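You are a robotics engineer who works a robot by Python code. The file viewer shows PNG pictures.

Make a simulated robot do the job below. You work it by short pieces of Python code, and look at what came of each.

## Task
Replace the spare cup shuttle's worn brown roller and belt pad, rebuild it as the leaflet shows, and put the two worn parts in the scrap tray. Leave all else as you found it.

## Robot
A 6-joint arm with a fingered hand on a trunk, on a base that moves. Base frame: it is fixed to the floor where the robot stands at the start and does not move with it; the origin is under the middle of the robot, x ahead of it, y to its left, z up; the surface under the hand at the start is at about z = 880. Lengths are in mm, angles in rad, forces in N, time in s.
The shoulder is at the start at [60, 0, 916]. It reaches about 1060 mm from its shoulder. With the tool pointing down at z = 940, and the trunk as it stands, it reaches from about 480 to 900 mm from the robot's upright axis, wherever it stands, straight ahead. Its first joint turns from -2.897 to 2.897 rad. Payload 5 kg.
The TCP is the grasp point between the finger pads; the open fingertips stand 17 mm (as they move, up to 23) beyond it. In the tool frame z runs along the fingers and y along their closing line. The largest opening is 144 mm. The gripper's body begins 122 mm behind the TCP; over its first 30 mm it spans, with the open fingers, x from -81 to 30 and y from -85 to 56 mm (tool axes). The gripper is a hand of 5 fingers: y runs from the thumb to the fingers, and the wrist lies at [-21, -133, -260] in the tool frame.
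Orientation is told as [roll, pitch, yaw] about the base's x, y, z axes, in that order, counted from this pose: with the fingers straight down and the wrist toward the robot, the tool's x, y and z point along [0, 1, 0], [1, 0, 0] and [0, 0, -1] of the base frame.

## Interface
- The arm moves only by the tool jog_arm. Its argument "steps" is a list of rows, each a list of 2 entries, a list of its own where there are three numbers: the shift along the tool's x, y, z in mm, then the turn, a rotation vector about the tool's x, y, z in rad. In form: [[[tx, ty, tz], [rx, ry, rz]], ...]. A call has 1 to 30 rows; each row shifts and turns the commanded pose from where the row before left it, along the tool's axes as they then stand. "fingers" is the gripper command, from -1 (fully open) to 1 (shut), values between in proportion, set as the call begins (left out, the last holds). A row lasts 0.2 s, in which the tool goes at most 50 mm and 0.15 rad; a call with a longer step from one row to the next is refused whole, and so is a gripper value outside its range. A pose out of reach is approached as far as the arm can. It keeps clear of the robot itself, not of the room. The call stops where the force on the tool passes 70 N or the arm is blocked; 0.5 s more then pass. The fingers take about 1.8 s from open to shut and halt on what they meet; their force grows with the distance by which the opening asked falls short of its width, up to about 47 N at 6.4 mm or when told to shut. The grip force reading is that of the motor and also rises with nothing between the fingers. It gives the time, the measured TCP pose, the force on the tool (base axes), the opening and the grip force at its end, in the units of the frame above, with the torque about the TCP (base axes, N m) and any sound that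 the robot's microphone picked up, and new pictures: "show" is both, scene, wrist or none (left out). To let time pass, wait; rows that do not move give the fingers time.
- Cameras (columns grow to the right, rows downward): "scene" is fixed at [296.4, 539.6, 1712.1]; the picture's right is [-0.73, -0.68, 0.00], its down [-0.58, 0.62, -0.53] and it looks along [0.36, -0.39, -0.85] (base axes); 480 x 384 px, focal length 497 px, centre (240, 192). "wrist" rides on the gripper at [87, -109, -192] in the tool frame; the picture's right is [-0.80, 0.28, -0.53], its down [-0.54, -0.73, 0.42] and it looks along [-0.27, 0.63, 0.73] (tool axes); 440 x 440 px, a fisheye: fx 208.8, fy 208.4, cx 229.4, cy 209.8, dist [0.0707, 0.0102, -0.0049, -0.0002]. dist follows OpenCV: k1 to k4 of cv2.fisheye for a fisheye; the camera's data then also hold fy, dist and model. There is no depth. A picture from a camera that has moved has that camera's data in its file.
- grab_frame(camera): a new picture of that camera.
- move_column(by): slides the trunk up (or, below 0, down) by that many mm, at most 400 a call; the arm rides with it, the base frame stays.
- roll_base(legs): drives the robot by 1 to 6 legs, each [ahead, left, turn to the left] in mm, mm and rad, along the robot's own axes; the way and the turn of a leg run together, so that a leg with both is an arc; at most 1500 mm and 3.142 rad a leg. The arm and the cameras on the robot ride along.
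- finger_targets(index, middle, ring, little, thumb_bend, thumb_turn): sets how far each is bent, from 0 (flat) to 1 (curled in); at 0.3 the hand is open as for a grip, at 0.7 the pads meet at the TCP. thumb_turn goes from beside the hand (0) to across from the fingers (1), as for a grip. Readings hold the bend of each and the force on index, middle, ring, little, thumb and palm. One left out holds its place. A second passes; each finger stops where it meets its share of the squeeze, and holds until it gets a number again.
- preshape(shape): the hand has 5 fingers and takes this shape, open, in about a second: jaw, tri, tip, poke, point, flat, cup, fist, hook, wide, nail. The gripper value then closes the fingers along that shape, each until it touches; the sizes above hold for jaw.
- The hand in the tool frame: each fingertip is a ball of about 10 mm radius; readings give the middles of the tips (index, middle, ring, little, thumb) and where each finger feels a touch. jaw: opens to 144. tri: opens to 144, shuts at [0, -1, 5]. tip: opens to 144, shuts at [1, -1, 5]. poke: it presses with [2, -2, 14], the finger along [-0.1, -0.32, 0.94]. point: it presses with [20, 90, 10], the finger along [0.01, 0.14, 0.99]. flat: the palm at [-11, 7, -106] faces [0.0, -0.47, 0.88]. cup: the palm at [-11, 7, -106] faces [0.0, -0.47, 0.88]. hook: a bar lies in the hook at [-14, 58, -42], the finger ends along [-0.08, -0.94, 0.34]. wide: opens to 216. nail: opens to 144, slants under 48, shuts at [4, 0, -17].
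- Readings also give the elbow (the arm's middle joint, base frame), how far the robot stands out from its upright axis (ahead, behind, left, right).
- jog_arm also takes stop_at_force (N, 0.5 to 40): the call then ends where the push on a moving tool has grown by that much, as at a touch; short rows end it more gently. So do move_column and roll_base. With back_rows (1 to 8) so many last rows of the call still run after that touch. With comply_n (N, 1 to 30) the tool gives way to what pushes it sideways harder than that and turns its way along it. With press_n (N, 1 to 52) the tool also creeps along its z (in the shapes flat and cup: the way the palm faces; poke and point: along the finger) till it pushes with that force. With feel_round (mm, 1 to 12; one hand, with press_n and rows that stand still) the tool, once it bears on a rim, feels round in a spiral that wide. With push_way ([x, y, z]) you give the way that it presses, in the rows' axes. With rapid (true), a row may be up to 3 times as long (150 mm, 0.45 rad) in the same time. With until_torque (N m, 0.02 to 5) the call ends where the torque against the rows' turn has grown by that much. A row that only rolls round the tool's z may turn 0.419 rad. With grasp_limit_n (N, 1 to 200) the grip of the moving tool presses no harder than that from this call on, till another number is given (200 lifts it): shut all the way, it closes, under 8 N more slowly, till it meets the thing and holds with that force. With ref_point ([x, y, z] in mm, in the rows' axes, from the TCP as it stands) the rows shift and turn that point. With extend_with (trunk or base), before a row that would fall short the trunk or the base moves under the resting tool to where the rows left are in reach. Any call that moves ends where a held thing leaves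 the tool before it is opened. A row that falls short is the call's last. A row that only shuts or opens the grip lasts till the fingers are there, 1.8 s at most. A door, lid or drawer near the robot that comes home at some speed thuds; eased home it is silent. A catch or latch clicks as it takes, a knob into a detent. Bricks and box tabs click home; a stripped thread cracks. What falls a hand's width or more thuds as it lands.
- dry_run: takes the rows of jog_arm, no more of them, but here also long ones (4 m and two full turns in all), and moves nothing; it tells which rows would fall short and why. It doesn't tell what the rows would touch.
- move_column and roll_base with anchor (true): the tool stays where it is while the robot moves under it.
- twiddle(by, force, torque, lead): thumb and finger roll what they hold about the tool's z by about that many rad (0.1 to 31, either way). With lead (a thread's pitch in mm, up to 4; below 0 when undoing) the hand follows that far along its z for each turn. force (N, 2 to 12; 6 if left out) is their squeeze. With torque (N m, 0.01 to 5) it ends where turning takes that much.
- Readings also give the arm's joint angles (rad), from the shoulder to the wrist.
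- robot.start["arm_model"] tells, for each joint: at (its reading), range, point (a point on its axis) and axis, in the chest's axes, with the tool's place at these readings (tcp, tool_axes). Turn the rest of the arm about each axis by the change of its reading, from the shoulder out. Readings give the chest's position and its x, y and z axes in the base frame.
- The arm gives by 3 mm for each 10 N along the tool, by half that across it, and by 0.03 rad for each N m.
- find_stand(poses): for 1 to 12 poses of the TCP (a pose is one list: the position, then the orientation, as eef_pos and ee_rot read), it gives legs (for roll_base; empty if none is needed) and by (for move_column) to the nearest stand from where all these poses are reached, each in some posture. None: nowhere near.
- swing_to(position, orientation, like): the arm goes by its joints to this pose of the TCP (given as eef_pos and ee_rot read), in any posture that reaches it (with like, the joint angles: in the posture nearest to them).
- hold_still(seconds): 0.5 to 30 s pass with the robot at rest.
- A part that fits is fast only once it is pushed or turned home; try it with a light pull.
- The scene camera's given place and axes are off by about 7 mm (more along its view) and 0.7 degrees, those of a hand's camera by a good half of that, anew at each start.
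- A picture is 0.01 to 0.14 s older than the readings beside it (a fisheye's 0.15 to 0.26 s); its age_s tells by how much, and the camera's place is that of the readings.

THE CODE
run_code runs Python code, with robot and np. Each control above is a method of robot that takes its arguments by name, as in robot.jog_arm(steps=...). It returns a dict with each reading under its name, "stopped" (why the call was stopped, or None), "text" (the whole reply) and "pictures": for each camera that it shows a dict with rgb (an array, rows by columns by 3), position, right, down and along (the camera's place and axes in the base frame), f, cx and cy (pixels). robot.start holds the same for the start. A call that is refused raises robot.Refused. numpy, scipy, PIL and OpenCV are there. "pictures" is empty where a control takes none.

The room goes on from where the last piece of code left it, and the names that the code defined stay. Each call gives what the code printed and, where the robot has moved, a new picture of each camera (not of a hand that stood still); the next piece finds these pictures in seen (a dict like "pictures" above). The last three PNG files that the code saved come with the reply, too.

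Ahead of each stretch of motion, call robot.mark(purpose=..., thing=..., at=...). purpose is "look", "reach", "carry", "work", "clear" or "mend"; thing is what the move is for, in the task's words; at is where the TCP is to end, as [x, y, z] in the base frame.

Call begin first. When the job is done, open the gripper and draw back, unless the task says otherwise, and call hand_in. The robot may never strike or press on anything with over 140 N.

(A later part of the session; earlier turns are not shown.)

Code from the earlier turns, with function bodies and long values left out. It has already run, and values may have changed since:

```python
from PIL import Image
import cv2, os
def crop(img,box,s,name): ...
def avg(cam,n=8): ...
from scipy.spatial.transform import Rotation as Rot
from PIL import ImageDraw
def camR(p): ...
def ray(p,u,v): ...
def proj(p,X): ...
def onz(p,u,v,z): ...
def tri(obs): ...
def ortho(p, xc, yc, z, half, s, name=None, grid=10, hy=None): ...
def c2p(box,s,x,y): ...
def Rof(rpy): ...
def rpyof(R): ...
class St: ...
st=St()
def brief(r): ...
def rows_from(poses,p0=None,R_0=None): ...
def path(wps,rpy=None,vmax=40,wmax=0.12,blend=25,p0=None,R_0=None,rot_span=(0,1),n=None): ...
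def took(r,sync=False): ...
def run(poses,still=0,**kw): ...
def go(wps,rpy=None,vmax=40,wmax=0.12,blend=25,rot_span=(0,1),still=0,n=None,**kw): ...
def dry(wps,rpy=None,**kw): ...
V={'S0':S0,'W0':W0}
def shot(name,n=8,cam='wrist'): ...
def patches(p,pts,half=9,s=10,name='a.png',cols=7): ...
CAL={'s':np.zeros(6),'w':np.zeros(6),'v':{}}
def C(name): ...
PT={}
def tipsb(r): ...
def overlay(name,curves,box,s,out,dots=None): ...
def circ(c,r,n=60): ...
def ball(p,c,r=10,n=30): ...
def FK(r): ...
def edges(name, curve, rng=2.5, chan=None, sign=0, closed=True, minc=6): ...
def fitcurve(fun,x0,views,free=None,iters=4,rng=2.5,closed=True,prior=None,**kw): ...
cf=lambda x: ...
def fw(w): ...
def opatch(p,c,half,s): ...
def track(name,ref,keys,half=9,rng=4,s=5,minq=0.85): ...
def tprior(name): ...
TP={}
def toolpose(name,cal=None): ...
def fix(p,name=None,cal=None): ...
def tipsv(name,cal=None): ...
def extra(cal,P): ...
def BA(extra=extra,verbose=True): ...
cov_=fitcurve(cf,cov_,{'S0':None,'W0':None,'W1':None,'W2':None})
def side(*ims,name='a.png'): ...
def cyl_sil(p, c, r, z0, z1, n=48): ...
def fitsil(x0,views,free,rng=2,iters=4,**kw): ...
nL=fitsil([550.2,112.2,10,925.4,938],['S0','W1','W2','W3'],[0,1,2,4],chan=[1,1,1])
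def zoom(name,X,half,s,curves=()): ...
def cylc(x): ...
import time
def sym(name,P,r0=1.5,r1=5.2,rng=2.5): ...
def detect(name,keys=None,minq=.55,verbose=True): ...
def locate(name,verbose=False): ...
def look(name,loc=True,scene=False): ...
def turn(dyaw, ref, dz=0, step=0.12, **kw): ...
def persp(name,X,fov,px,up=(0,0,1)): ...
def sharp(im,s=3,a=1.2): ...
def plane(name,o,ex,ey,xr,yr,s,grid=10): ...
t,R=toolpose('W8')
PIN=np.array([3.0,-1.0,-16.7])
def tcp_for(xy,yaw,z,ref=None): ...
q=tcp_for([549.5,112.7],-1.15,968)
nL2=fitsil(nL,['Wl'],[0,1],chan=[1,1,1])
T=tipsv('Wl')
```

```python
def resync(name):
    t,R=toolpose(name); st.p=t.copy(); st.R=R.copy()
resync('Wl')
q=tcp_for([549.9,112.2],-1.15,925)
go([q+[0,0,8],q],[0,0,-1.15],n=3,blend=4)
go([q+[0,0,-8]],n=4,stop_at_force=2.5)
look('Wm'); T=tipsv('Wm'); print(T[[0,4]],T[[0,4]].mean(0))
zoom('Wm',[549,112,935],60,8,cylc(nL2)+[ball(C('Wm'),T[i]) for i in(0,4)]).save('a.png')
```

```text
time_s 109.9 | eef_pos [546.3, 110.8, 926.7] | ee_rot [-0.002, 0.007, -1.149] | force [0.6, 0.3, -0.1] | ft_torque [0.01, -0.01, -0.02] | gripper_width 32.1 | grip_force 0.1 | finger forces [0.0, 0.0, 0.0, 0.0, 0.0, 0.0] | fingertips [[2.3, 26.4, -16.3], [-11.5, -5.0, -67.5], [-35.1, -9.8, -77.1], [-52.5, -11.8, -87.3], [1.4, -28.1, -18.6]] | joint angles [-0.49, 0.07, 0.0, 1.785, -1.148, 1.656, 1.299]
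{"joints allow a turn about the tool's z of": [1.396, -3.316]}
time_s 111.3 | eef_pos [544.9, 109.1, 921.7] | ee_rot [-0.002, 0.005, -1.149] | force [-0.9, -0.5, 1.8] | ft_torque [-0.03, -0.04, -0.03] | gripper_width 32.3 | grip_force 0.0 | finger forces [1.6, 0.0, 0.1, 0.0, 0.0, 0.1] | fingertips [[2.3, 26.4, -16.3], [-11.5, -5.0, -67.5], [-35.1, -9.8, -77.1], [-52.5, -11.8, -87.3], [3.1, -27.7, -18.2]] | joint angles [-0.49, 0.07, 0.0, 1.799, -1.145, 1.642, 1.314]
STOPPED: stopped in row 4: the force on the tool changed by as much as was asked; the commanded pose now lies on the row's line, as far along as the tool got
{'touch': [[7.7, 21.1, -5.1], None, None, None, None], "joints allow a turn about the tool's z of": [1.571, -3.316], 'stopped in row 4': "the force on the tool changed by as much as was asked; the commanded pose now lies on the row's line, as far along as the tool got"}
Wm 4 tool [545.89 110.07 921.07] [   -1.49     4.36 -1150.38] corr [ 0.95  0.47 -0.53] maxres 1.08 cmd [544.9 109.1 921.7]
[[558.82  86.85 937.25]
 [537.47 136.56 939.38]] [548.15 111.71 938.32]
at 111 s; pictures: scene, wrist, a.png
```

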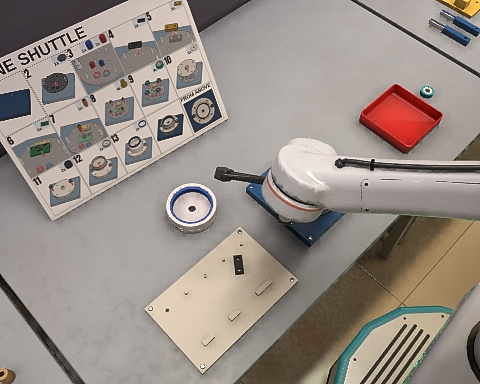

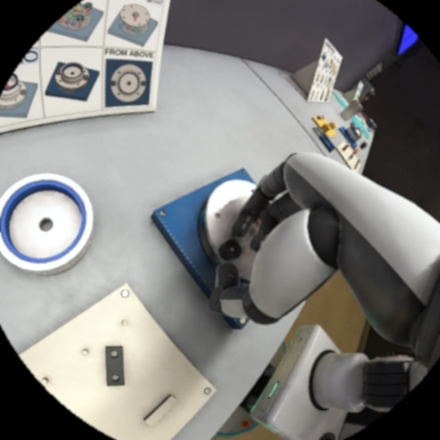

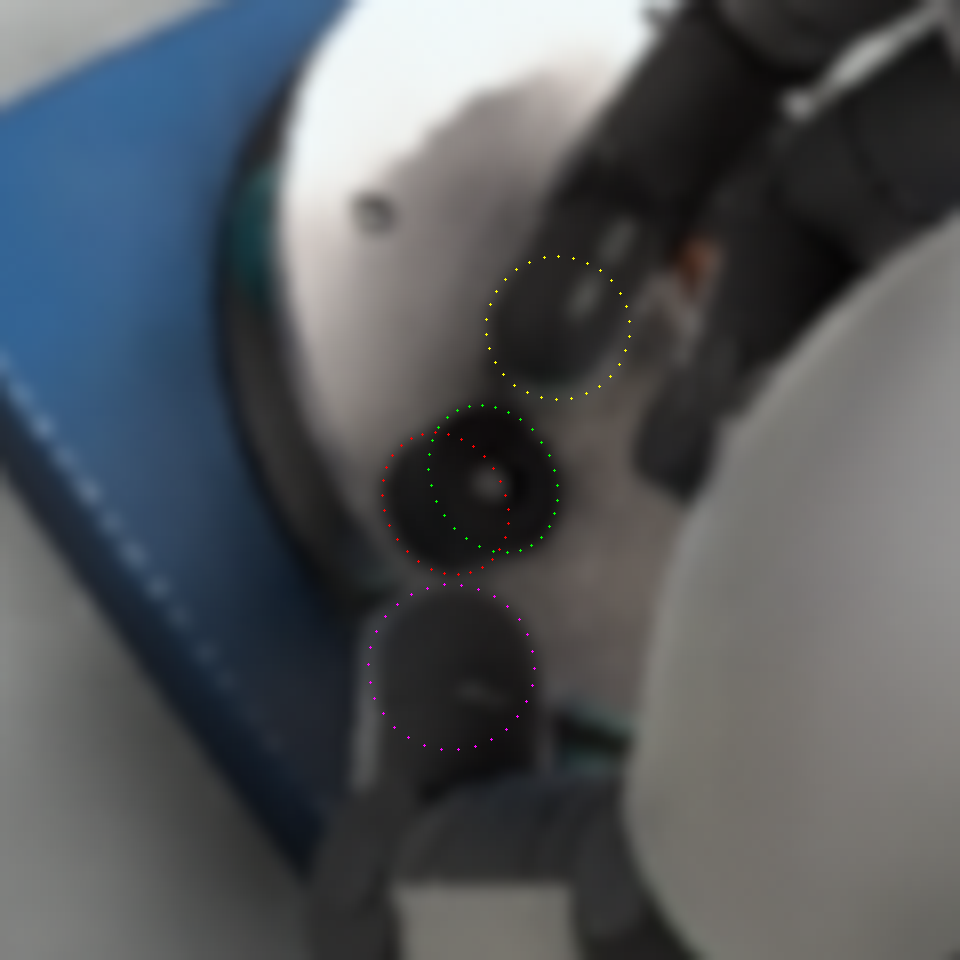

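```python
resync('Wm')
go([st.p+[1.9,.7,-0.5]],n=1,still=1,fingers=fw(27))
run([],still=1,fingers=1,grasp_limit_n=12)
run([],still=3)
look('Wn'); T=tipsv('Wn'); print(T[[0,4]],T[[0,4]].mean(0))
zoom('Wn',[549,112,935],60,8,cylc(nL2)+[ball(C('Wn'),T[i]) for i in(0,4)]).save('a.png')
```

```text
time_s 112.2 | eef_pos [548.6, 111.7, 919.7] | ee_rot [-0.002, 0.005, -1.149] | force [-0.3, 0.5, 1.8] | ft_torque [0.01, -0.02, 0.02] | gripper_width 23.6 | grip_force 0.1 | finger forces [1.9, 0.0, 0.0, 0.1, 0.0, 0.0] | fingertips [[2.8, 23.3, -15.9], [-11.0, -6.6, -68.3], [-34.5, -9.5, -79.3], [-51.9, -11.5, -89.1], [3.0, -24.8, -18.1]] | joint angles [-0.49, 0.077, 0.0, 1.792, -1.145, 1.644, 1.312]
{'touch': [[9.1, 16.8, -6.3], None, None, None, None], "joints allow a turn about the tool's z of": [1.396, -3.316]}
time_s 113.5 | eef_pos [548.5, 111.8, 919.9] | ee_rot [-0.002, 0.005, -1.149] | force [0.7, -1.7, 0.6] | ft_torque [-0.01, -0.02, 0.02] | gripper_width 17.3 | grip_force 8.3 | finger forces [10.5, 0.1, 0.0, 0.0, 8.5, 0.0] | fingertips [[4.0, 17.2, -17.8], [-11.2, -6.1, -74.8], [-34.8, -10.6, -85.9], [-51.2, -9.5, -93.9], [3.0, -19.5, -18.2]] | joint angles [-0.49, 0.077, 0.0, 1.794, -1.143, 1.642, 1.314]
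{'mean force': [-0.03, -0.67, 2.02], 'touch': [[3.6, 10.8, -15.8], None, None, None, [4.3, -10.3, -18.9]], "joints allow a turn about the tool's z of": [1.396, -3.316]}
time_s 114.6 | eef_pos [548.6, 110.7, 920.9] | ee_rot [-0.002, 0.005, -1.149] | force [0.6, -0.9, 1.4] | ft_torque [0.01, -0.02, 0.01] | gripper_width 15.7 | grip_force 8.3 | finger forces [11.2, 0.1, 0.0, 0.0, 7.5, 0.0] | fingertips [[3.8, 17.2, -16.5], [-11.7, -2.8, -82.3], [-34.9, -6.3, -92.5], [-52.5, -7.9, -100.2], [3.5, -19.6, -18.2]] | joint angles [-0.49, 0.077, 0.0, 1.792, -1.143, 1.642, 1.314]
{'mean force': [0.54, -1.75, 1.59], 'touch': [[4.2, 9.9, -14.8], None, None, None, [3.0, -10.2, -18.7]], "joints allow a turn about the tool's z of": [1.396, -3.316]}
Wn 5 tool [548.11 111.   920.21] [   -1.42     6.06 -1149.98] corr [-0.06  0.09 -0.78] maxres 0.89 cmd [547.79 110.77 920.57]
[[558.66  96.77 936.6 ]
 [543.36 130.22 938.52]] [551.01 113.5  937.56]
at 115 s; pictures: scene, wrist, a.png
```

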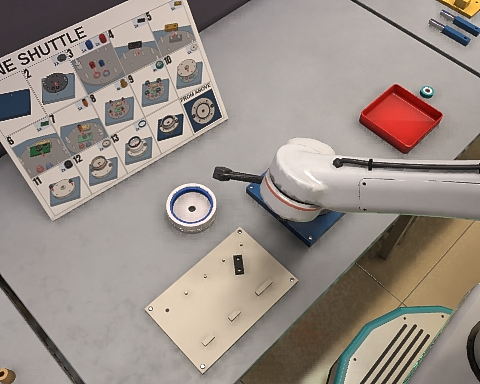

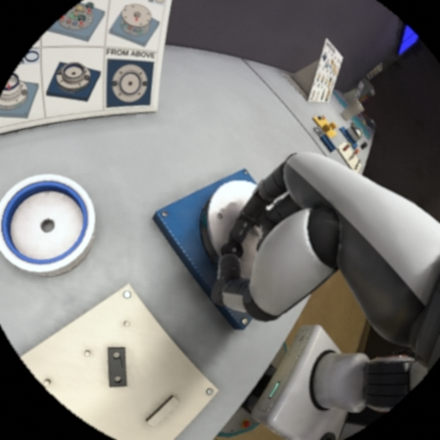

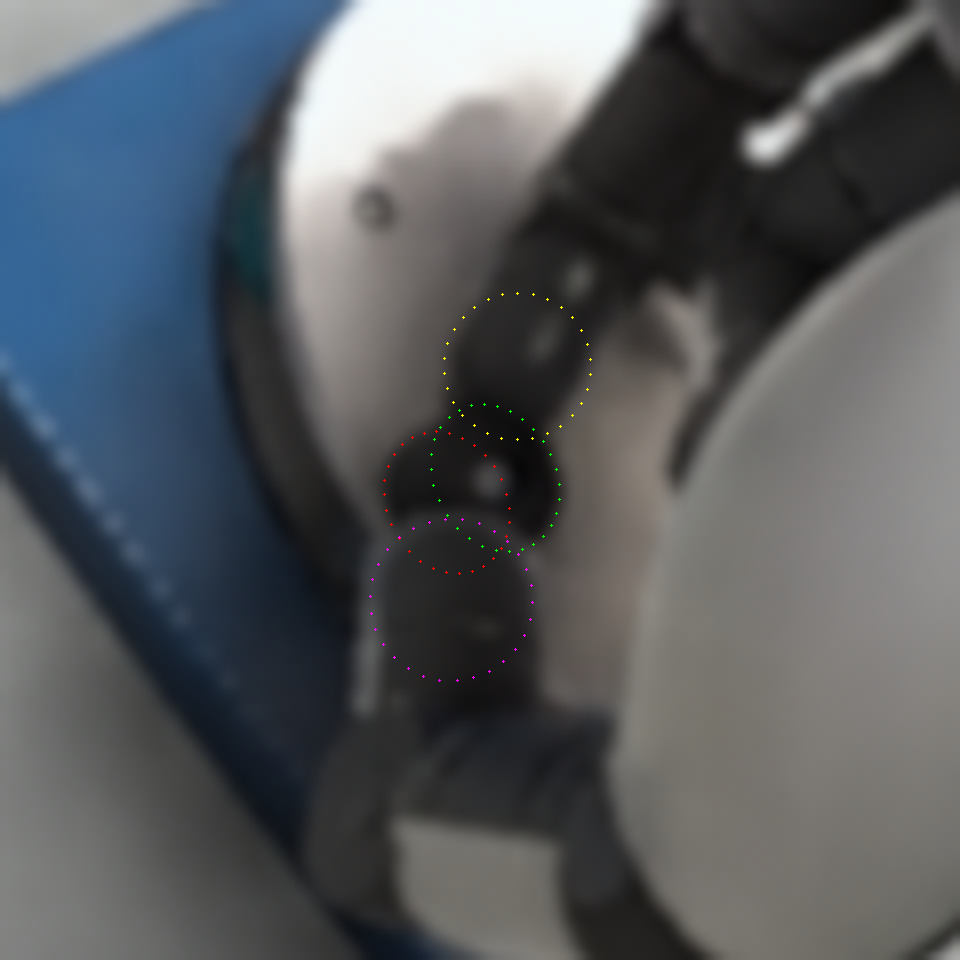

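```python
robot.mark(purpose='work',thing='left thumb nut',at=[552,110,921])
turn(2.2,[3.6,-0.2,0],dz=0.8,step=.14,still=2)
look('Wo'); T=tipsv('Wo'); print(T[[0,4]],T[[0,4]].mean(0))
side(zoom('Wn',[549,112,935],30,10,cylc(nL2)),zoom('Wo',[549,112,935],30,10,cylc(nL2)))
```

```text
time_s 118.7 | eef_pos [555.0, 113.4, 921.6] | ee_rot [-0.004, 0.002, 1.05] | force [-0.9, 0.4, 0.2] | ft_torque [-0.02, -0.03, -0.02] | gripper_width 15.1 | grip_force 12.4 | finger forces [9.4, 0.0, 0.0, 0.1, 9.2, 0.0] | fingertips [[3.8, 16.0, -16.3], [-11.7, -2.8, -82.3], [-34.9, -6.3, -92.5], [-52.5, -7.9, -100.2], [4.4, -20.0, -18.0]] | joint angles [0.03, 0.009, 0.0, 1.869, 0.328, 1.21, -1.695]
{'mean force': [-1.76, 0.4, 0.05], 'touch': [[4.3, 8.7, -15.6], None, None, None, [4.4, -10.6, -18.4]], "joints allow a turn about the tool's z of": [3.491, -1.222]}
Wo 6 tool [554.2  112.14 920.42] [  -4.74    2.34 1047.73] corr [ 0.04 -0.74 -1.11] maxres 0.70 cmd [554.22 110.8  921.37]
[[558.85 127.97 936.66]
 [540.34  97.09 938.45]] [549.6  112.53 937.56]
at 119 s; pictures: scene, wrist, a.png
```

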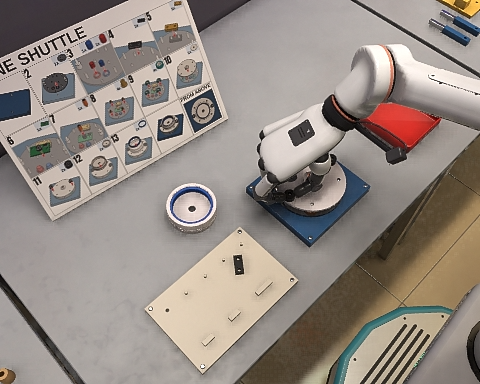

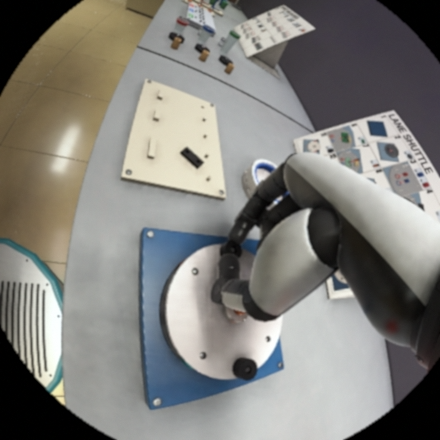

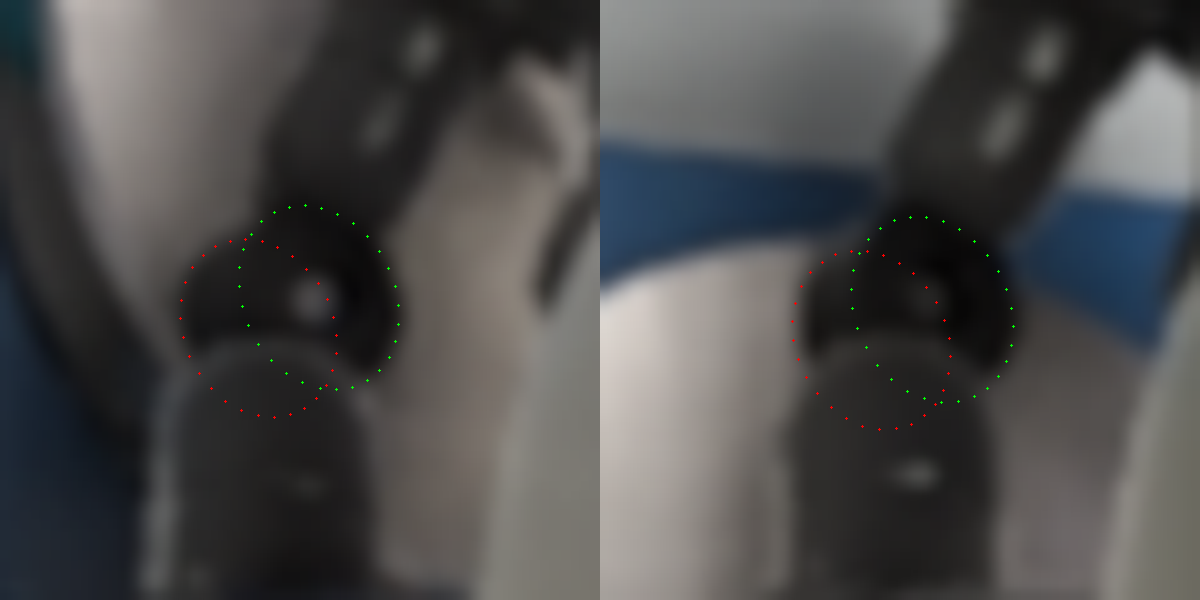

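```python
run([],still=1,fingers=fw(29))
turn(-2.2,[3.6,-0.2,0],dz=0.7,step=.14)
look('Wp'); T=tipsv('Wp'); print(T[[0,4]],T[[0,4]].mean(0))
for n in('Wm','Wp'):
    s_=sym(n,PT['nutL'],.5,4)[2]; c=np.r_[PT['nutL'][:2]+s_]; print(n,'stud',c)
    p=C(n); best=[]
    x=fitsil([*c,10,925.4,937.3],[n],[3,4],chan=[1,1,1])
side(zoom('Wm',[549,112,935],30,10,cylc(nL2)),zoom('Wp',[549,112,935],30,10,cylc(nL2)))
```

```text
time_s 120.2 | eef_pos [555.0, 113.1, 921.8] | ee_rot [-0.002, 0.004, 1.05] | force [0.2, -0.8, -0.5] | ft_torque [0.04, 0.0, -0.01] | gripper_width 29.1 | grip_force 0.0 | finger forces [0.0, 0.0, 0.0, 0.0, 0.1, 0.1] | fingertips [[3.5, 25.3, -16.6], [-13.0, -6.3, -67.8], [-34.7, -9.4, -79.7], [-51.6, -11.0, -90.4], [2.5, -25.4, -17.5]] | joint angles [0.03, 0.01, 0.0, 1.866, 0.325, 1.213, -1.695]
{'mean force': [-0.19, 0.43, -0.27], "joints allow a turn about the tool's z of": [3.491, -1.222]}
time_s 124.1 | eef_pos [548.7, 112.2, 922.7] | ee_rot [0.0, 0.001, -1.153] | force [-0.5, 0.0, 0.3] | ft_torque [-0.02, -0.03, 0.02] | gripper_width 29.1 | grip_force 0.0 | finger forces [0.0, 0.0, 0.0, 0.1, 0.1, 0.0] | fingertips [[3.5, 25.3, -16.6], [-13.0, -5.5, -67.3], [-35.0, -9.5, -78.9], [-52.0, -12.2, -87.6], [2.5, -25.4, -17.5]] | joint angles [-0.496, 0.08, 0.0, 1.787, -1.152, 1.651, 1.318]
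{"joints allow a turn about the tool's z of": [1.396, -3.316]}
Wp 4 tool [548.41 112.07 922.39] [   -0.25     0.91 -1150.9 ] corr [ 0.23 -0.44  0.12] maxres 1.53 cmd [547.79 110.77 922.07]
[[561.93  90.39 938.96]
 [540.35 136.27 939.91]] [551.14 113.33 939.44]
Wm stud [549.48 111.5 ]
sil [549.48 111.5   10.   924.9  937.52] [48] mad 0.11
Wp stud [550.44 112.18]
sil [550.44 112.18  10.   925.81 938.21] [48] mad 0.11
at 124 s; pictures: scene, wrist, a.png
```

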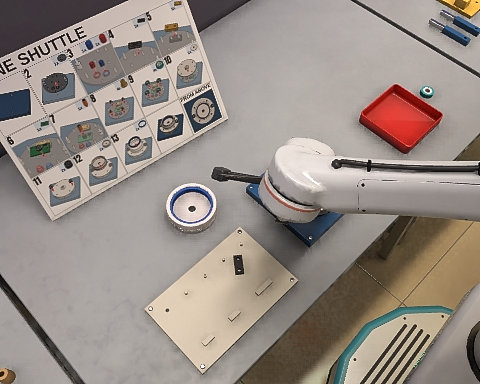

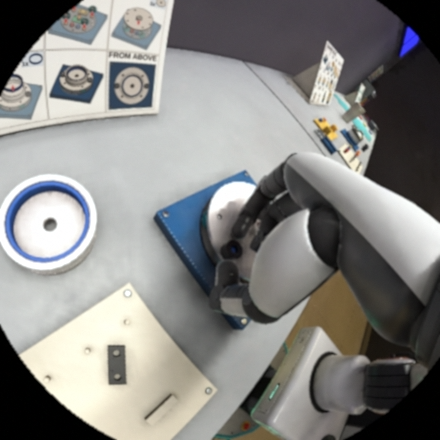

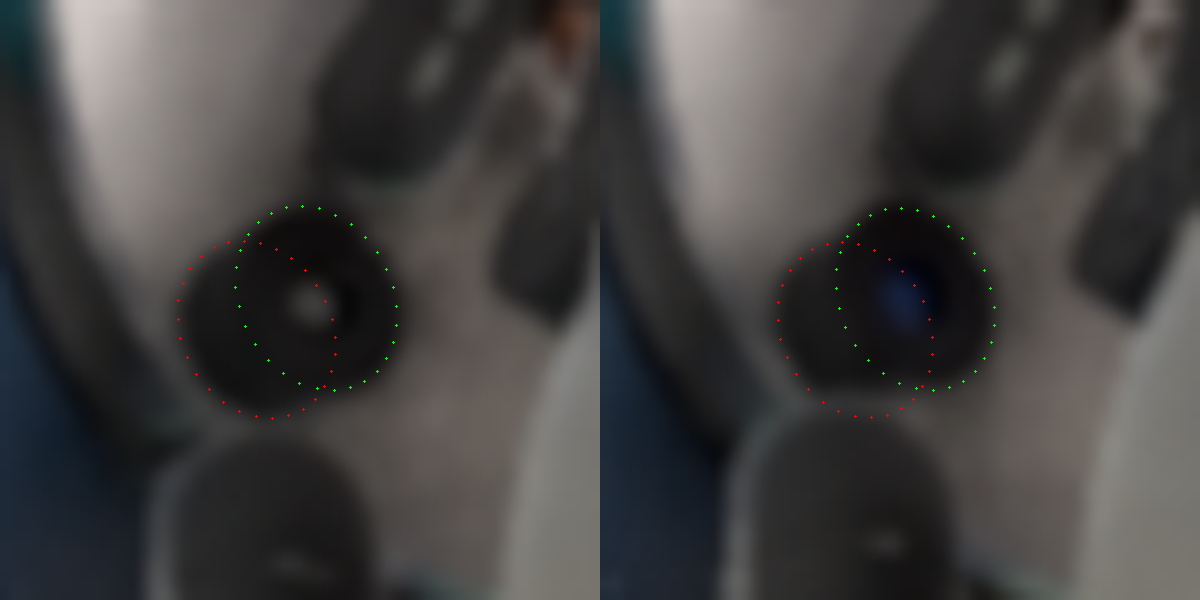

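```python
def quiet(r):
    print('t %.0f'%r['time_s'],r['eef_pos'],'yaw',r['ee_rot'][2],'F',r.get('mean force',r['force']),'T',r['ft_torque'],'w',r['gripper_width'],'ff',[r['finger forces'][i] for i in(0,1,4)],'touch',[t for t in r.get('touch',[]) if t],r.get('heard',''),r.get('stopped') or '')
brief_full=brief; brief=quiet
REF=[3.6,-0.2,0]
def at_nut(xy,yaw,z): return tcp_for(xy,yaw,z,ref=np.array(REF))
nutxy=(st.p+st.R@np.array(REF))[:2]+[-.5,-.7]; print(nutxy)
go([at_nut(nutxy,-1.15,920.8)],n=1)
def stroke(d,dz,**kw):
    run([],still=1,fingers=1,grasp_limit_n=12)
    return turn(d,REF,dz=dz,step=.145,still=2,**kw)
def back(d,dz):
    run([],still=1,fingers=fw(28))
    return turn(d,REF,dz=dz,step=.145)
for i in range(2):
    r=stroke(2.25,1.0)
    if r.get('heard'): break
    back(-2.25,-0.7)
look('Wq')
for n in('Wm','Wp','Wq'):
    c=fitcurve(cf,cov_,{n:None},free=[0,1],rng=2); h=sym(n,PT['h_fl'],.5,4)[2]; s_=sym(n,PT['nutL'],.5,4)[2]; print(n,'hole',h,'stud',s_)
    x=fitsil([*(PT['nutL'][:2]+s_),10,925.4,937.3],[n],[3,4],chan=[1,1,1])
side(zoom('Wm',[549,112,935],30,10,cylc(nL2)),zoom('Wq',[549,112,935],30,10,cylc(nL2)))
```

```text
[550.5  111.72]
t 124 [547.2, 111.4, 921.8] yaw -1.152 F [0.6, -0.1, 1.5] T [0.0, -0.02, 0.02] w 29.7 ff [1.3, 0.0, 0.0] touch [[7.7, 20.0, -6.4]]  
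t 126 [546.6, 110.3, 919.9] yaw -1.152 F [0.46, -0.46, 1.03] T [-0.02, 0.02, 0.02] w 17.4 ff [6.5, 0.1, 5.4] touch [[3.4, 9.8, -15.3], [3.5, -10.8, -19.1]]  
t 130 [554.1, 112.9, 922.0] yaw 1.099 F [-0.76, 1.05, -0.8] T [0.03, -0.02, 0.0] w 13.6 ff [9.9, 0.0, 8.9] touch [[3.6, 8.7, -16.5], [4.2, -9.9, -17.6]]  
t 131 [554.1, 112.5, 922.2] yaw 1.095 F [-0.08, 0.51, -0.22] T [0.01, 0.01, -0.01] w 28.6 ff [0.1, 0.1, 0.0] touch []  
t 135 [547.2, 112.3, 921.5] yaw -1.158 F [0.0, 0.5, -0.4] T [0.01, 0.0, -0.02] w 28.7 ff [0.0, 0.0, 0.0] touch []  
t 136 [547.4, 112.4, 921.5] yaw -1.154 F [0.29, -0.44, 0.24] T [-0.02, 0.02, 0.03] w 17.1 ff [8.6, 0.1, 8.3] touch [[2.1, 9.5, -16.0], [3.2, -10.7, -18.1]]  
t 141 [554.3, 111.5, 923.0] yaw 1.092 F [0.12, 0.38, -0.58] T [0.03, 0.01, 0.01] w 15.1 ff [8.2, 0.0, 9.5] touch [[4.6, 8.9, -15.5], [4.4, -11.3, -17.0]]  
t 142 [554.3, 111.5, 923.3] yaw 1.092 F [-0.12, -0.17, -0.79] T [-0.02, -0.04, -0.02] w 27.5 ff [0.0, 0.0, 0.0] touch []  
t 146 [548.5, 112.6, 924.0] yaw -1.154 F [-0.1, -0.5, 0.6] T [0.0, 0.01, 0.01] w 27.8 ff [0.0, 0.0, 0.0] touch []  
Wq 4 tool [548.68 112.99 924.21] [    3.46    -0.23 -1152.45] corr [0.52 0.19 0.06] maxres 0.77 cmd [547.29 110.07 921.4 ]
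fit [547.73  52.63 925.43  69.42] n [57] mad 0.18
Wm hole [-0.76  0.52] stud [-0.61 -0.99]
sil [549.48 111.5   10.   924.9  937.52] [48] mad 0.11
fit [547.34  52.79 925.43  69.42] n [57] mad 0.20
Wp hole [-0.94 -2.03] stud [ 0.35 -0.31]
sil [550.44 112.18  10.   925.81 938.21] [48] mad 0.11
fit [548.16  53.64 925.43  69.42] n [60] mad 0.25
Wq hole [1.88 1.03] stud [ 0.64 -0.24]
sil [550.73 112.26  10.   926.35 938.62] [43] mad 0.20
at 146 s; pictures: scene, wrist, a.png
```

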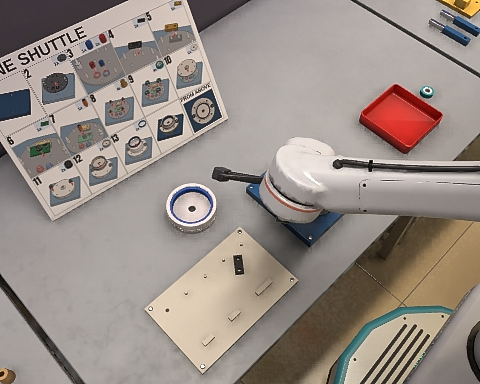

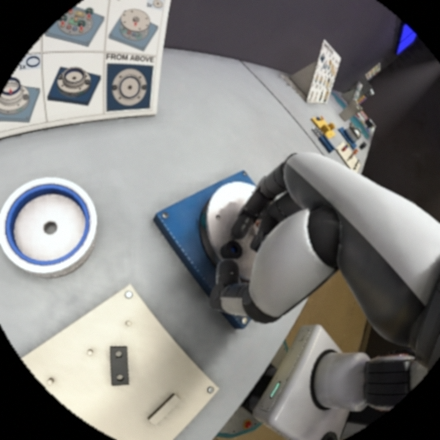

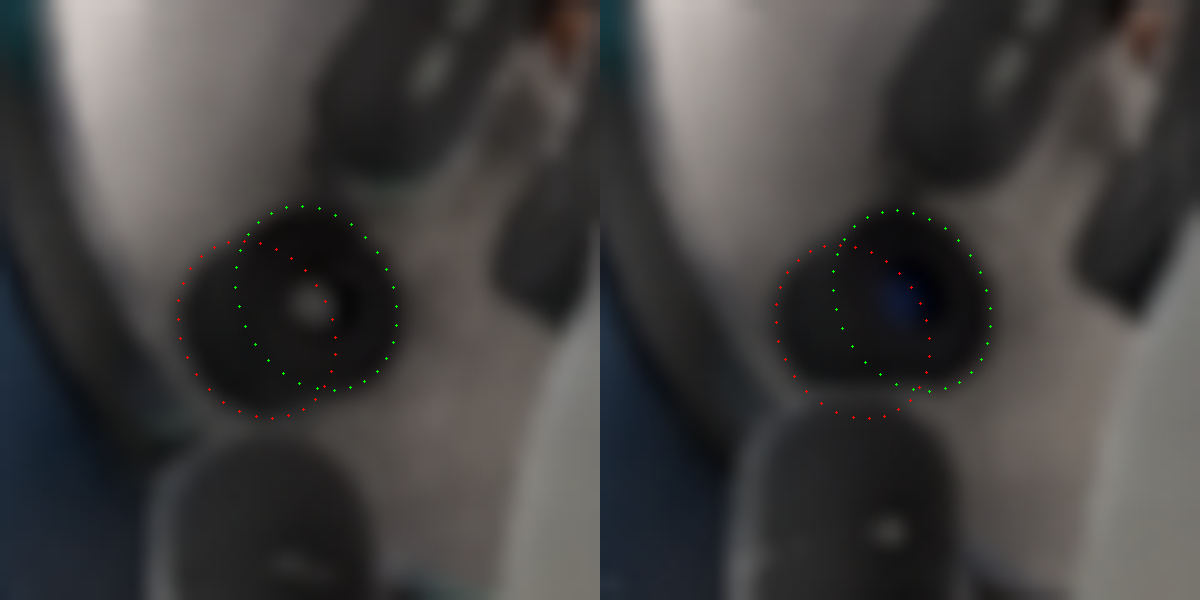

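```python
def near(P,r): return lambda X,uv,i:np.linalg.norm(X[:,:2]-np.array(P)[:2],axis=1)<r
ims=[]
for n in('Wl','Wm','Wp','Wq'):
    def msk(X,uv,i):
        a=np.degrees(np.arctan2(X[:,1]-53,X[:,0]-547)); return (a>-50)&(a<95)
    c=fitcurve(cf,cov_,{n:msk},free=[0,1],rng=2); 
    uv,q,h=sym(n,PT['h_fl']+[0,0,0],1.5,3.6,rng=1.5); 
    x=fitsil(nL2,[n],[0,1],chan=[1,1,1]); print(n,'nut-cover',x[:2]-c[:2],'hole',h,q)
    ims.append(plane(n,[c[0],c[1],925.4],[0,-1,0],[-1,0,0],(-80,-20),(-55,25),5.3))
side(*ims)
print(C('Wq')['position'])
```

```text
fit [547.89  53.08 925.43  69.42] n [43] mad 0.10
sil [550.03 111.88  10.02 925.4  937.29] [48] mad 0.09
Wl nut-cover [ 2.14 58.8 ] hole [-0.46  0.68] 0.9084755778312683
fit [547.74  52.62 925.43  69.42] n [43] mad 0.10
sil [549.66 111.56  10.02 925.4  937.29] [48] mad 0.19
Wm nut-cover [ 1.92 58.94] hole [-0.89  0.45] 0.7672939300537109
fit [547.38  52.72 925.43  69.42] n [41] mad 0.10
sil [550.54 111.56  10.02 925.4  937.29] [48] mad 0.18
Wp nut-cover [ 3.16 58.84] hole [-0.41 -2.15] 0.712155282497406
fit [548.27  53.35 925.43  69.42] n [41] mad 0.19
sil [550.23 111.5   10.02 925.4  937.29] [41] mad 0.21
Wq nut-cover [ 1.96 58.15] hole [2.52 1.34] 0.7493104934692383
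[ 583.18  246.54 1112.73]
at 146 s; pictures: a.png
```

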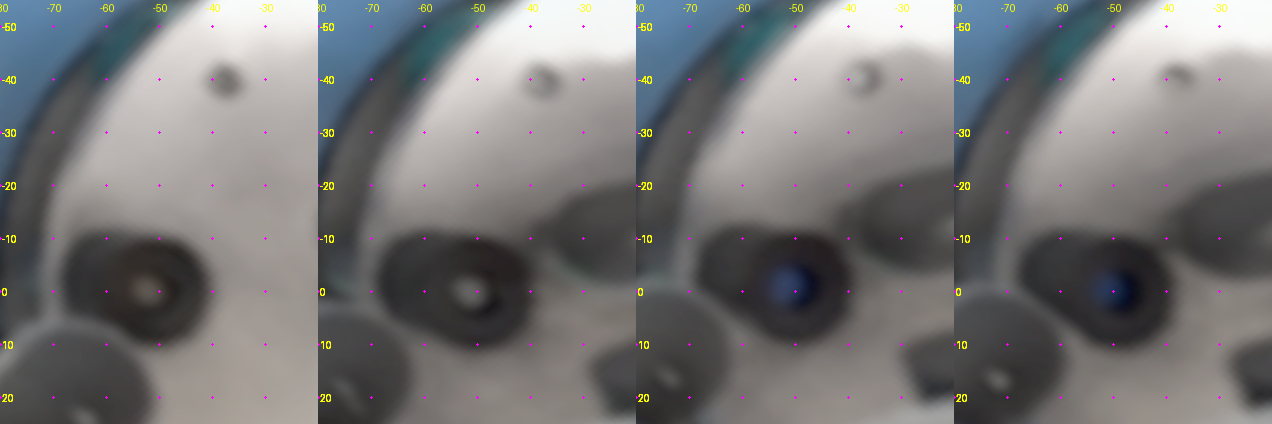

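```python
def glance(name='tmp',n=3):
    time.sleep(.3); p=avg('wrist',n); p['r']=st.r; V[name]=p; TP.pop(name,None); CAL['v'].pop(name,None)
    import io,contextlib
    with contextlib.redirect_stdout(io.StringIO()): t,R=locate(name)
    return t,R
def swing(yaw1,c1,z1,step=.145,**kw):
    # turn to yaw1 with the pinch's middle going to c1 (commanded)
    ref=np.array(REF); c0=st.p+st.R@ref; y0=st.yaw; n=max(2,int(np.ceil(abs(yaw1-y0)/step))+1)
    w=np.minimum(1,np.minimum(np.arange(n)+1,n-np.arange(n))/2.); s=np.cumsum(w)/w.sum(); ps=[]
    for t in s:
        R=Rot.from_rotvec([0,0,(yaw1-y0)*t]).as_matrix()@st.R; ps.append((c0+(np.r_[c1,z1]-c0)*t-R@ref,R))
    st.yaw=yaw1
    return run(ps,**kw)
def unscrew(nut,ya,yb,z,nst,turned,zmax=None):
    for i in range(nst):
        t,R=glance(); err=np.r_[nut,z(turned)]-(t+R@np.array(REF)); U['off']=U['off']+.6*err
        print('--- turned %.1f'%turned,'err',err,'off',U['off'])
        run([],still=1,fingers=1,grasp_limit_n=12)
        if st.r['gripper_width']<10: print('no grip'); return turned,False
        c=(st.p+st.R@np.array(REF))
        r=swing(yb,c[:2],c[2]+(yb-ya)/6.28*1.0+.5,still=2); turned+=yb-ya
        if r.get('heard') or r['stopped'] or r['gripper_width']<10: return turned,True
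        if np.linalg.norm(r['mean force'])>6: print('force!'); return turned,False
        run([],still=1,fingers=fw(28))
        c=np.r_[nut,z(turned)]+U['off']; swing(ya,c[:2],c[2])
    return turned,False
NUTL=np.array([550.1,111.9]); st.yaw=-1.15
c=st.p+st.R@np.array(REF); t,R=toolpose('Wq'); print(c,t+R@np.array(REF))
go([st.p+[-1.0,-1.3,-1.8]],n=1)
U={'off':st.p+st.R@np.array(REF)-np.r_[NUTL,921.5]}
zf=lambda a:921.3+max(0,a/6.28-3.5)
turnedL,done=unscrew(NUTL,-1.15,1.1,zf,5,6.7)
look('Wr'); print(turnedL,done)
def nutrise(n,cxy,rng_):
    def msk(X,uv,i):
        a=np.degrees(np.arctan2(X[:,1]-53,X[:,0]-547)); return (a>rng_[0])&(a<rng_[1])
    c=fitcurve(cf,cov_,{n:msk},free=[0,1],rng=2); return c
side(zoom('Wm',[549,112,935],30,10,cylc(nL2)),zoom('Wr',[549,112,935],30,10,cylc(nL2)))
```

```text
[550.5  111.72 921.4 ] [551.89 114.63 924.22]
t 147 [547.0, 109.8, 922.3] yaw -1.152 F [1.0, 0.4, 0.0] T [0.01, -0.04, 0.0] w 27.8 ff [0.0, 0.1, 0.1] touch []  
--- turned 6.7 err [-0.75 -2.34 -1.79] off [-1.05 -2.88 -2.98]
t 148 [547.6, 111.4, 921.5] yaw -1.152 F [0.23, -0.67, 0.27] T [0.02, 0.02, 0.01] w 16.0 ff [9.8, 0.0, 7.7] touch [[3.1, 10.4, -16.6], [4.4, -10.6, -18.0]]  
t 152 [552.7, 111.4, 924.0] yaw 1.095 F [0.2, 0.94, 1.21] T [-0.01, 0.01, 0.0] w 13.1 ff [11.7, 0.0, 11.0] touch [[3.9, 9.1, -15.5], [4.2, -12.1, -15.9]]  
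t 154 [552.7, 111.1, 923.5] yaw 1.095 F [-0.35, 0.4, 0.46] T [0.0, 0.0, -0.03] w 29.2 ff [0.0, 0.1, 0.0] touch []  
t 158 [547.1, 109.2, 922.1] yaw -1.157 F [-0.2, -0.3, 0.4] T [-0.02, 0.0, 0.01] w 28.6 ff [0.0, 0.1, 0.1] touch []  
--- turned 8.9 err [-0.14  0.04 -1.04] off [-1.14 -2.86 -3.6 ]
t 160 [546.6, 109.1, 921.6] yaw -1.157 F [-0.1, 0.08, 0.02] T [-0.01, -0.01, 0.02] w 14.4 ff [9.6, 0.0, 9.9] touch [[4.4, 7.6, -16.0], [4.5, -13.6, -18.1]]  
t 164 [553.3, 111.6, 922.2] yaw 1.094 F [1.29, 5.2, 0.1] T [-0.05, 0.0, 0.01] w 13.9 ff [13.0, 0.0, 7.5] touch [[3.0, 10.2, -15.6], [3.4, -10.9, -17.9]]  
t 166 [553.3, 111.2, 922.4] yaw 1.092 F [-0.02, 1.16, -0.06] T [0.01, -0.01, -0.03] w 29.4 ff [0.1, 0.1, 0.0] touch []  
t 170 [546.2, 110.5, 921.6] yaw -1.156 F [0.4, 0.2, 0.1] T [0.01, 0.01, -0.01] w 29.4 ff [0.1, 0.0, 0.0] touch []  
--- turned 11.2 err [-0.98 -0.35 -0.01] off [-1.72 -3.07 -3.61]
t 172 [546.1, 111.6, 920.7] yaw -1.155 F [-0.07, -0.38, 0.21] T [-0.01, 0.04, 0.0] w 16.6 ff [10.3, 0.0, 9.7] touch [[3.5, 10.2, -16.5], [4.3, -11.3, -19.9]]  
t 176 [553.4, 110.6, 922.5] yaw 1.096 F [0.12, 2.46, 0.04] T [-0.05, 0.02, -0.02] w 15.9 ff [10.0, 0.1, 8.2] touch [[4.2, 10.3, -16.7], [4.3, -11.9, -19.4]]  
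t 177 [552.5, 111.4, 922.6] yaw 1.096 F [0.11, 0.84, -0.35] T [0.04, 0.0, 0.01] w 27.5 ff [0.0, 0.0, 0.0] touch []  
t 181 [548.7, 112.0, 920.6] yaw -1.157 F [-0.6, 0.4, 0.3] T [-0.01, 0.02, 0.01] w 27.6 ff [0.1, 0.1, 0.1] touch []  
--- turned 13.4 err [-0.56 -1.29  0.57] off [-2.06 -3.85 -3.26]
t 182 [546.6, 111.1, 921.1] yaw -1.153 F [0.22, -0.49, 0.49] T [0.0, 0.0, -0.01] w 16.2 ff [8.8, 0.1, 8.5] touch [[2.8, 10.2, -15.9], [3.3, -10.5, -19.5]]  
t 186 [555.3, 111.4, 921.5] yaw 1.095 F [-2.3, 2.73, -0.15] T [0.0, -0.08, -0.04] w 15.2 ff [10.4, 0.0, 8.7] touch [[3.1, 9.4, -15.9], [4.6, -11.7, -19.0]]  
t 188 [555.6, 111.0, 921.7] yaw 1.094 F [-0.67, 1.16, -0.3] T [0.01, 0.02, -0.03] w 28.3 ff [0.0, 0.1, 0.0] touch []  
t 192 [548.4, 111.5, 922.8] yaw -1.154 F [-0.4, -0.4, 0.4] T [0.0, 0.02, -0.04] w 28.3 ff [0.0, 0.0, 0.0] touch []  
--- turned 15.7 err [-0.3   0.18 -1.22] off [-2.24 -3.74 -4.  ]
t 193 [548.4, 111.5, 922.4] yaw -1.153 F [0.33, -0.31, -0.11] T [-0.03, -0.01, -0.01] w 15.0 ff [10.6, 0.1, 9.6] touch [[2.3, 9.5, -16.6], [3.4, -12.1, -18.1]]  
t 197 [552.9, 111.7, 923.5] yaw 1.094 F [0.3, 2.5, -0.04] T [0.02, -0.05, -0.05] w 14.0 ff [12.0, 0.0, 9.3] touch [[4.3, 9.7, -15.8], [5.5, -10.7, -18.0]]  
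t 199 [552.6, 110.9, 924.6] yaw 1.094 F [-0.19, 0.92, -0.3] T [-0.01, -0.02, 0.0] w 29.7 ff [0.0, 0.0, 0.1] touch []  
t 202 [547.7, 110.6, 922.5] yaw -1.155 F [0.0, 1.7, -0.3] T [0.03, 0.02, -0.07] w 29.7 ff [0.0, 0.1, 0.0] touch []  
Wr 4 tool [546.96 110.39 922.78] [   -0.47     3.49 -1152.88] corr [ 0.16 -0.63  0.16] maxres 1.68 cmd [544.66 106.51 917.31]
17.95 False
at 202 s; pictures: scene, wrist, a.png
```

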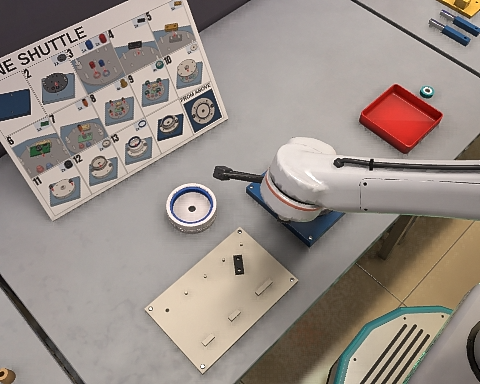

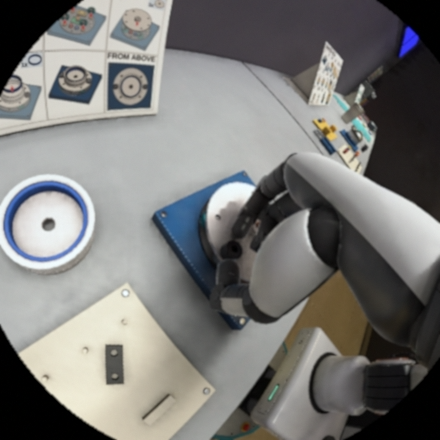

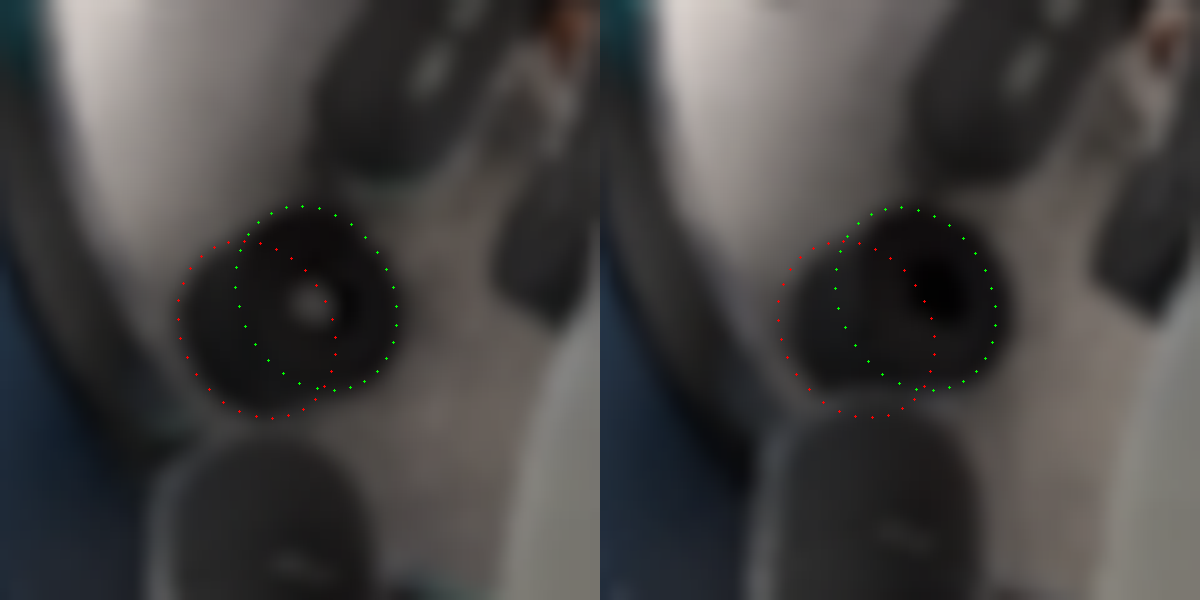

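```python
zf=lambda a:920.5+min(a/6.28,4.5)+max(0,a/6.28-7)
c=np.r_[NUTL,zf(turnedL)]+U['off']+[0,0,-.8]
swing(-2.1,c[:2],c[2])
turnedL,done=unscrew(NUTL,-2.1,1.1,zf,3,turnedL)
look('Ws'); print(turnedL,done)
x=fitsil([*NUTL,10,925.4+turnedL/6.28,937.4+turnedL/6.28],['Ws'],[3,4],chan=[1,1,1])
zoom('Ws',[549,112,935],50,10,cylc(x)).save('a.png')
```

```text
t 205 [548.1, 115.6, 924.4] yaw -2.104 F [0.0, -0.1, 0.6] T [0.01, -0.03, -0.05] w 29.7 ff [0.1, 0.1, 0.1] touch []  
--- turned 17.9 err [-0.64 -1.42 -0.6 ] off [-2.62 -4.59 -4.36]
t 206 [547.8, 115.1, 924.3] yaw -2.104 F [-0.61, -0.72, 0.19] T [0.04, 0.02, 0.04] w 15.2 ff [10.2, 0.0, 8.5] touch [[4.3, 9.4, -15.6], [4.2, -11.4, -18.2]]  
t 211 [553.7, 112.2, 924.2] yaw 1.09 F [-1.33, 1.47, 1.05] T [-0.02, -0.03, -0.04] w 14.3 ff [11.3, 0.0, 10.3] touch [[3.7, 9.1, -16.2], [2.9, -10.6, -18.5]]  
t 213 [553.1, 112.0, 922.7] yaw 1.091 F [0.1, 0.37, 0.69] T [0.02, -0.01, 0.04] w 29.7 ff [0.1, 0.0, 0.0] touch []  
t 219 [547.9, 114.2, 922.4] yaw -2.103 F [-0.2, 0.0, -1.0] T [0.02, -0.01, 0.03] w 29.8 ff [0.0, 0.0, 0.1] touch []  
--- turned 21.1 err [-0.67 -1.53  1.67] off [-3.02 -5.51 -3.35]
t 220 [547.9, 114.3, 922.0] yaw -2.103 F [-0.28, -0.23, 0.13] T [0.0, 0.04, 0.03] w 15.0 ff [9.1, 0.0, 8.8] touch [[2.7, 9.0, -15.9], [3.9, -11.0, -17.8]]  
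t 226 [553.3, 111.5, 924.4] yaw 1.094 F [-1.86, 3.94, -0.55] T [-0.07, -0.09, 0.02] w 14.5 ff [11.1, 0.0, 9.0] touch [[4.2, 8.7, -16.0], [2.4, -11.4, -18.1]]  
t 228 [553.9, 111.7, 924.1] yaw 1.094 F [-0.34, 0.75, -0.17] T [0.02, 0.03, -0.01] w 28.5 ff [0.0, 0.1, 0.0] touch []  
t 234 [546.4, 114.6, 925.1] yaw -2.106 F [0.5, -0.1, 0.7] T [-0.02, 0.0, 0.02] w 28.9 ff [0.0, 0.2, 0.1] touch []  
--- turned 24.3 err [-0.65 -1.19  0.46] off [-3.41 -6.22 -3.08]
t 235 [546.4, 114.4, 924.7] yaw -2.106 F [-0.47, -0.22, 0.17] T [0.01, -0.02, -0.01] w 16.3 ff [6.4, 0.0, 5.5] touch [[4.1, 8.2, -16.0], [4.3, -11.0, -17.6]]  
t 240 [553.3, 112.0, 924.0] yaw 1.096 F [0.03, 1.77, 0.33] T [-0.03, 0.03, -0.01] w 15.1 ff [11.0, 0.0, 9.1] touch [[4.5, 8.7, -16.1], [3.8, -10.6, -17.6]]  
t 243 [553.6, 110.9, 922.3] yaw 1.096 F [0.06, 0.51, 0.01] T [0.0, 0.01, -0.02] w 29.0 ff [0.1, 0.0, 0.1] touch []  
t 249 [546.7, 115.0, 925.6] yaw -2.108 F [0.1, -0.5, -0.2] T [-0.01, -0.02, -0.02] w 29.0 ff [0.0, 0.0, 0.0] touch []  
Ws 5 tool [547.68 115.35 923.77] [   -3.3      6.34 -2107.37] corr [ 1.07 -0.01 -0.96] maxres 0.52 cmd [543.48 107.32 921.81]
27.549999999999997 False
sil [550.1  111.9   10.   930.69 943.63] [45] mad 0.41
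at 249 s; pictures: scene, wrist, a.png
```

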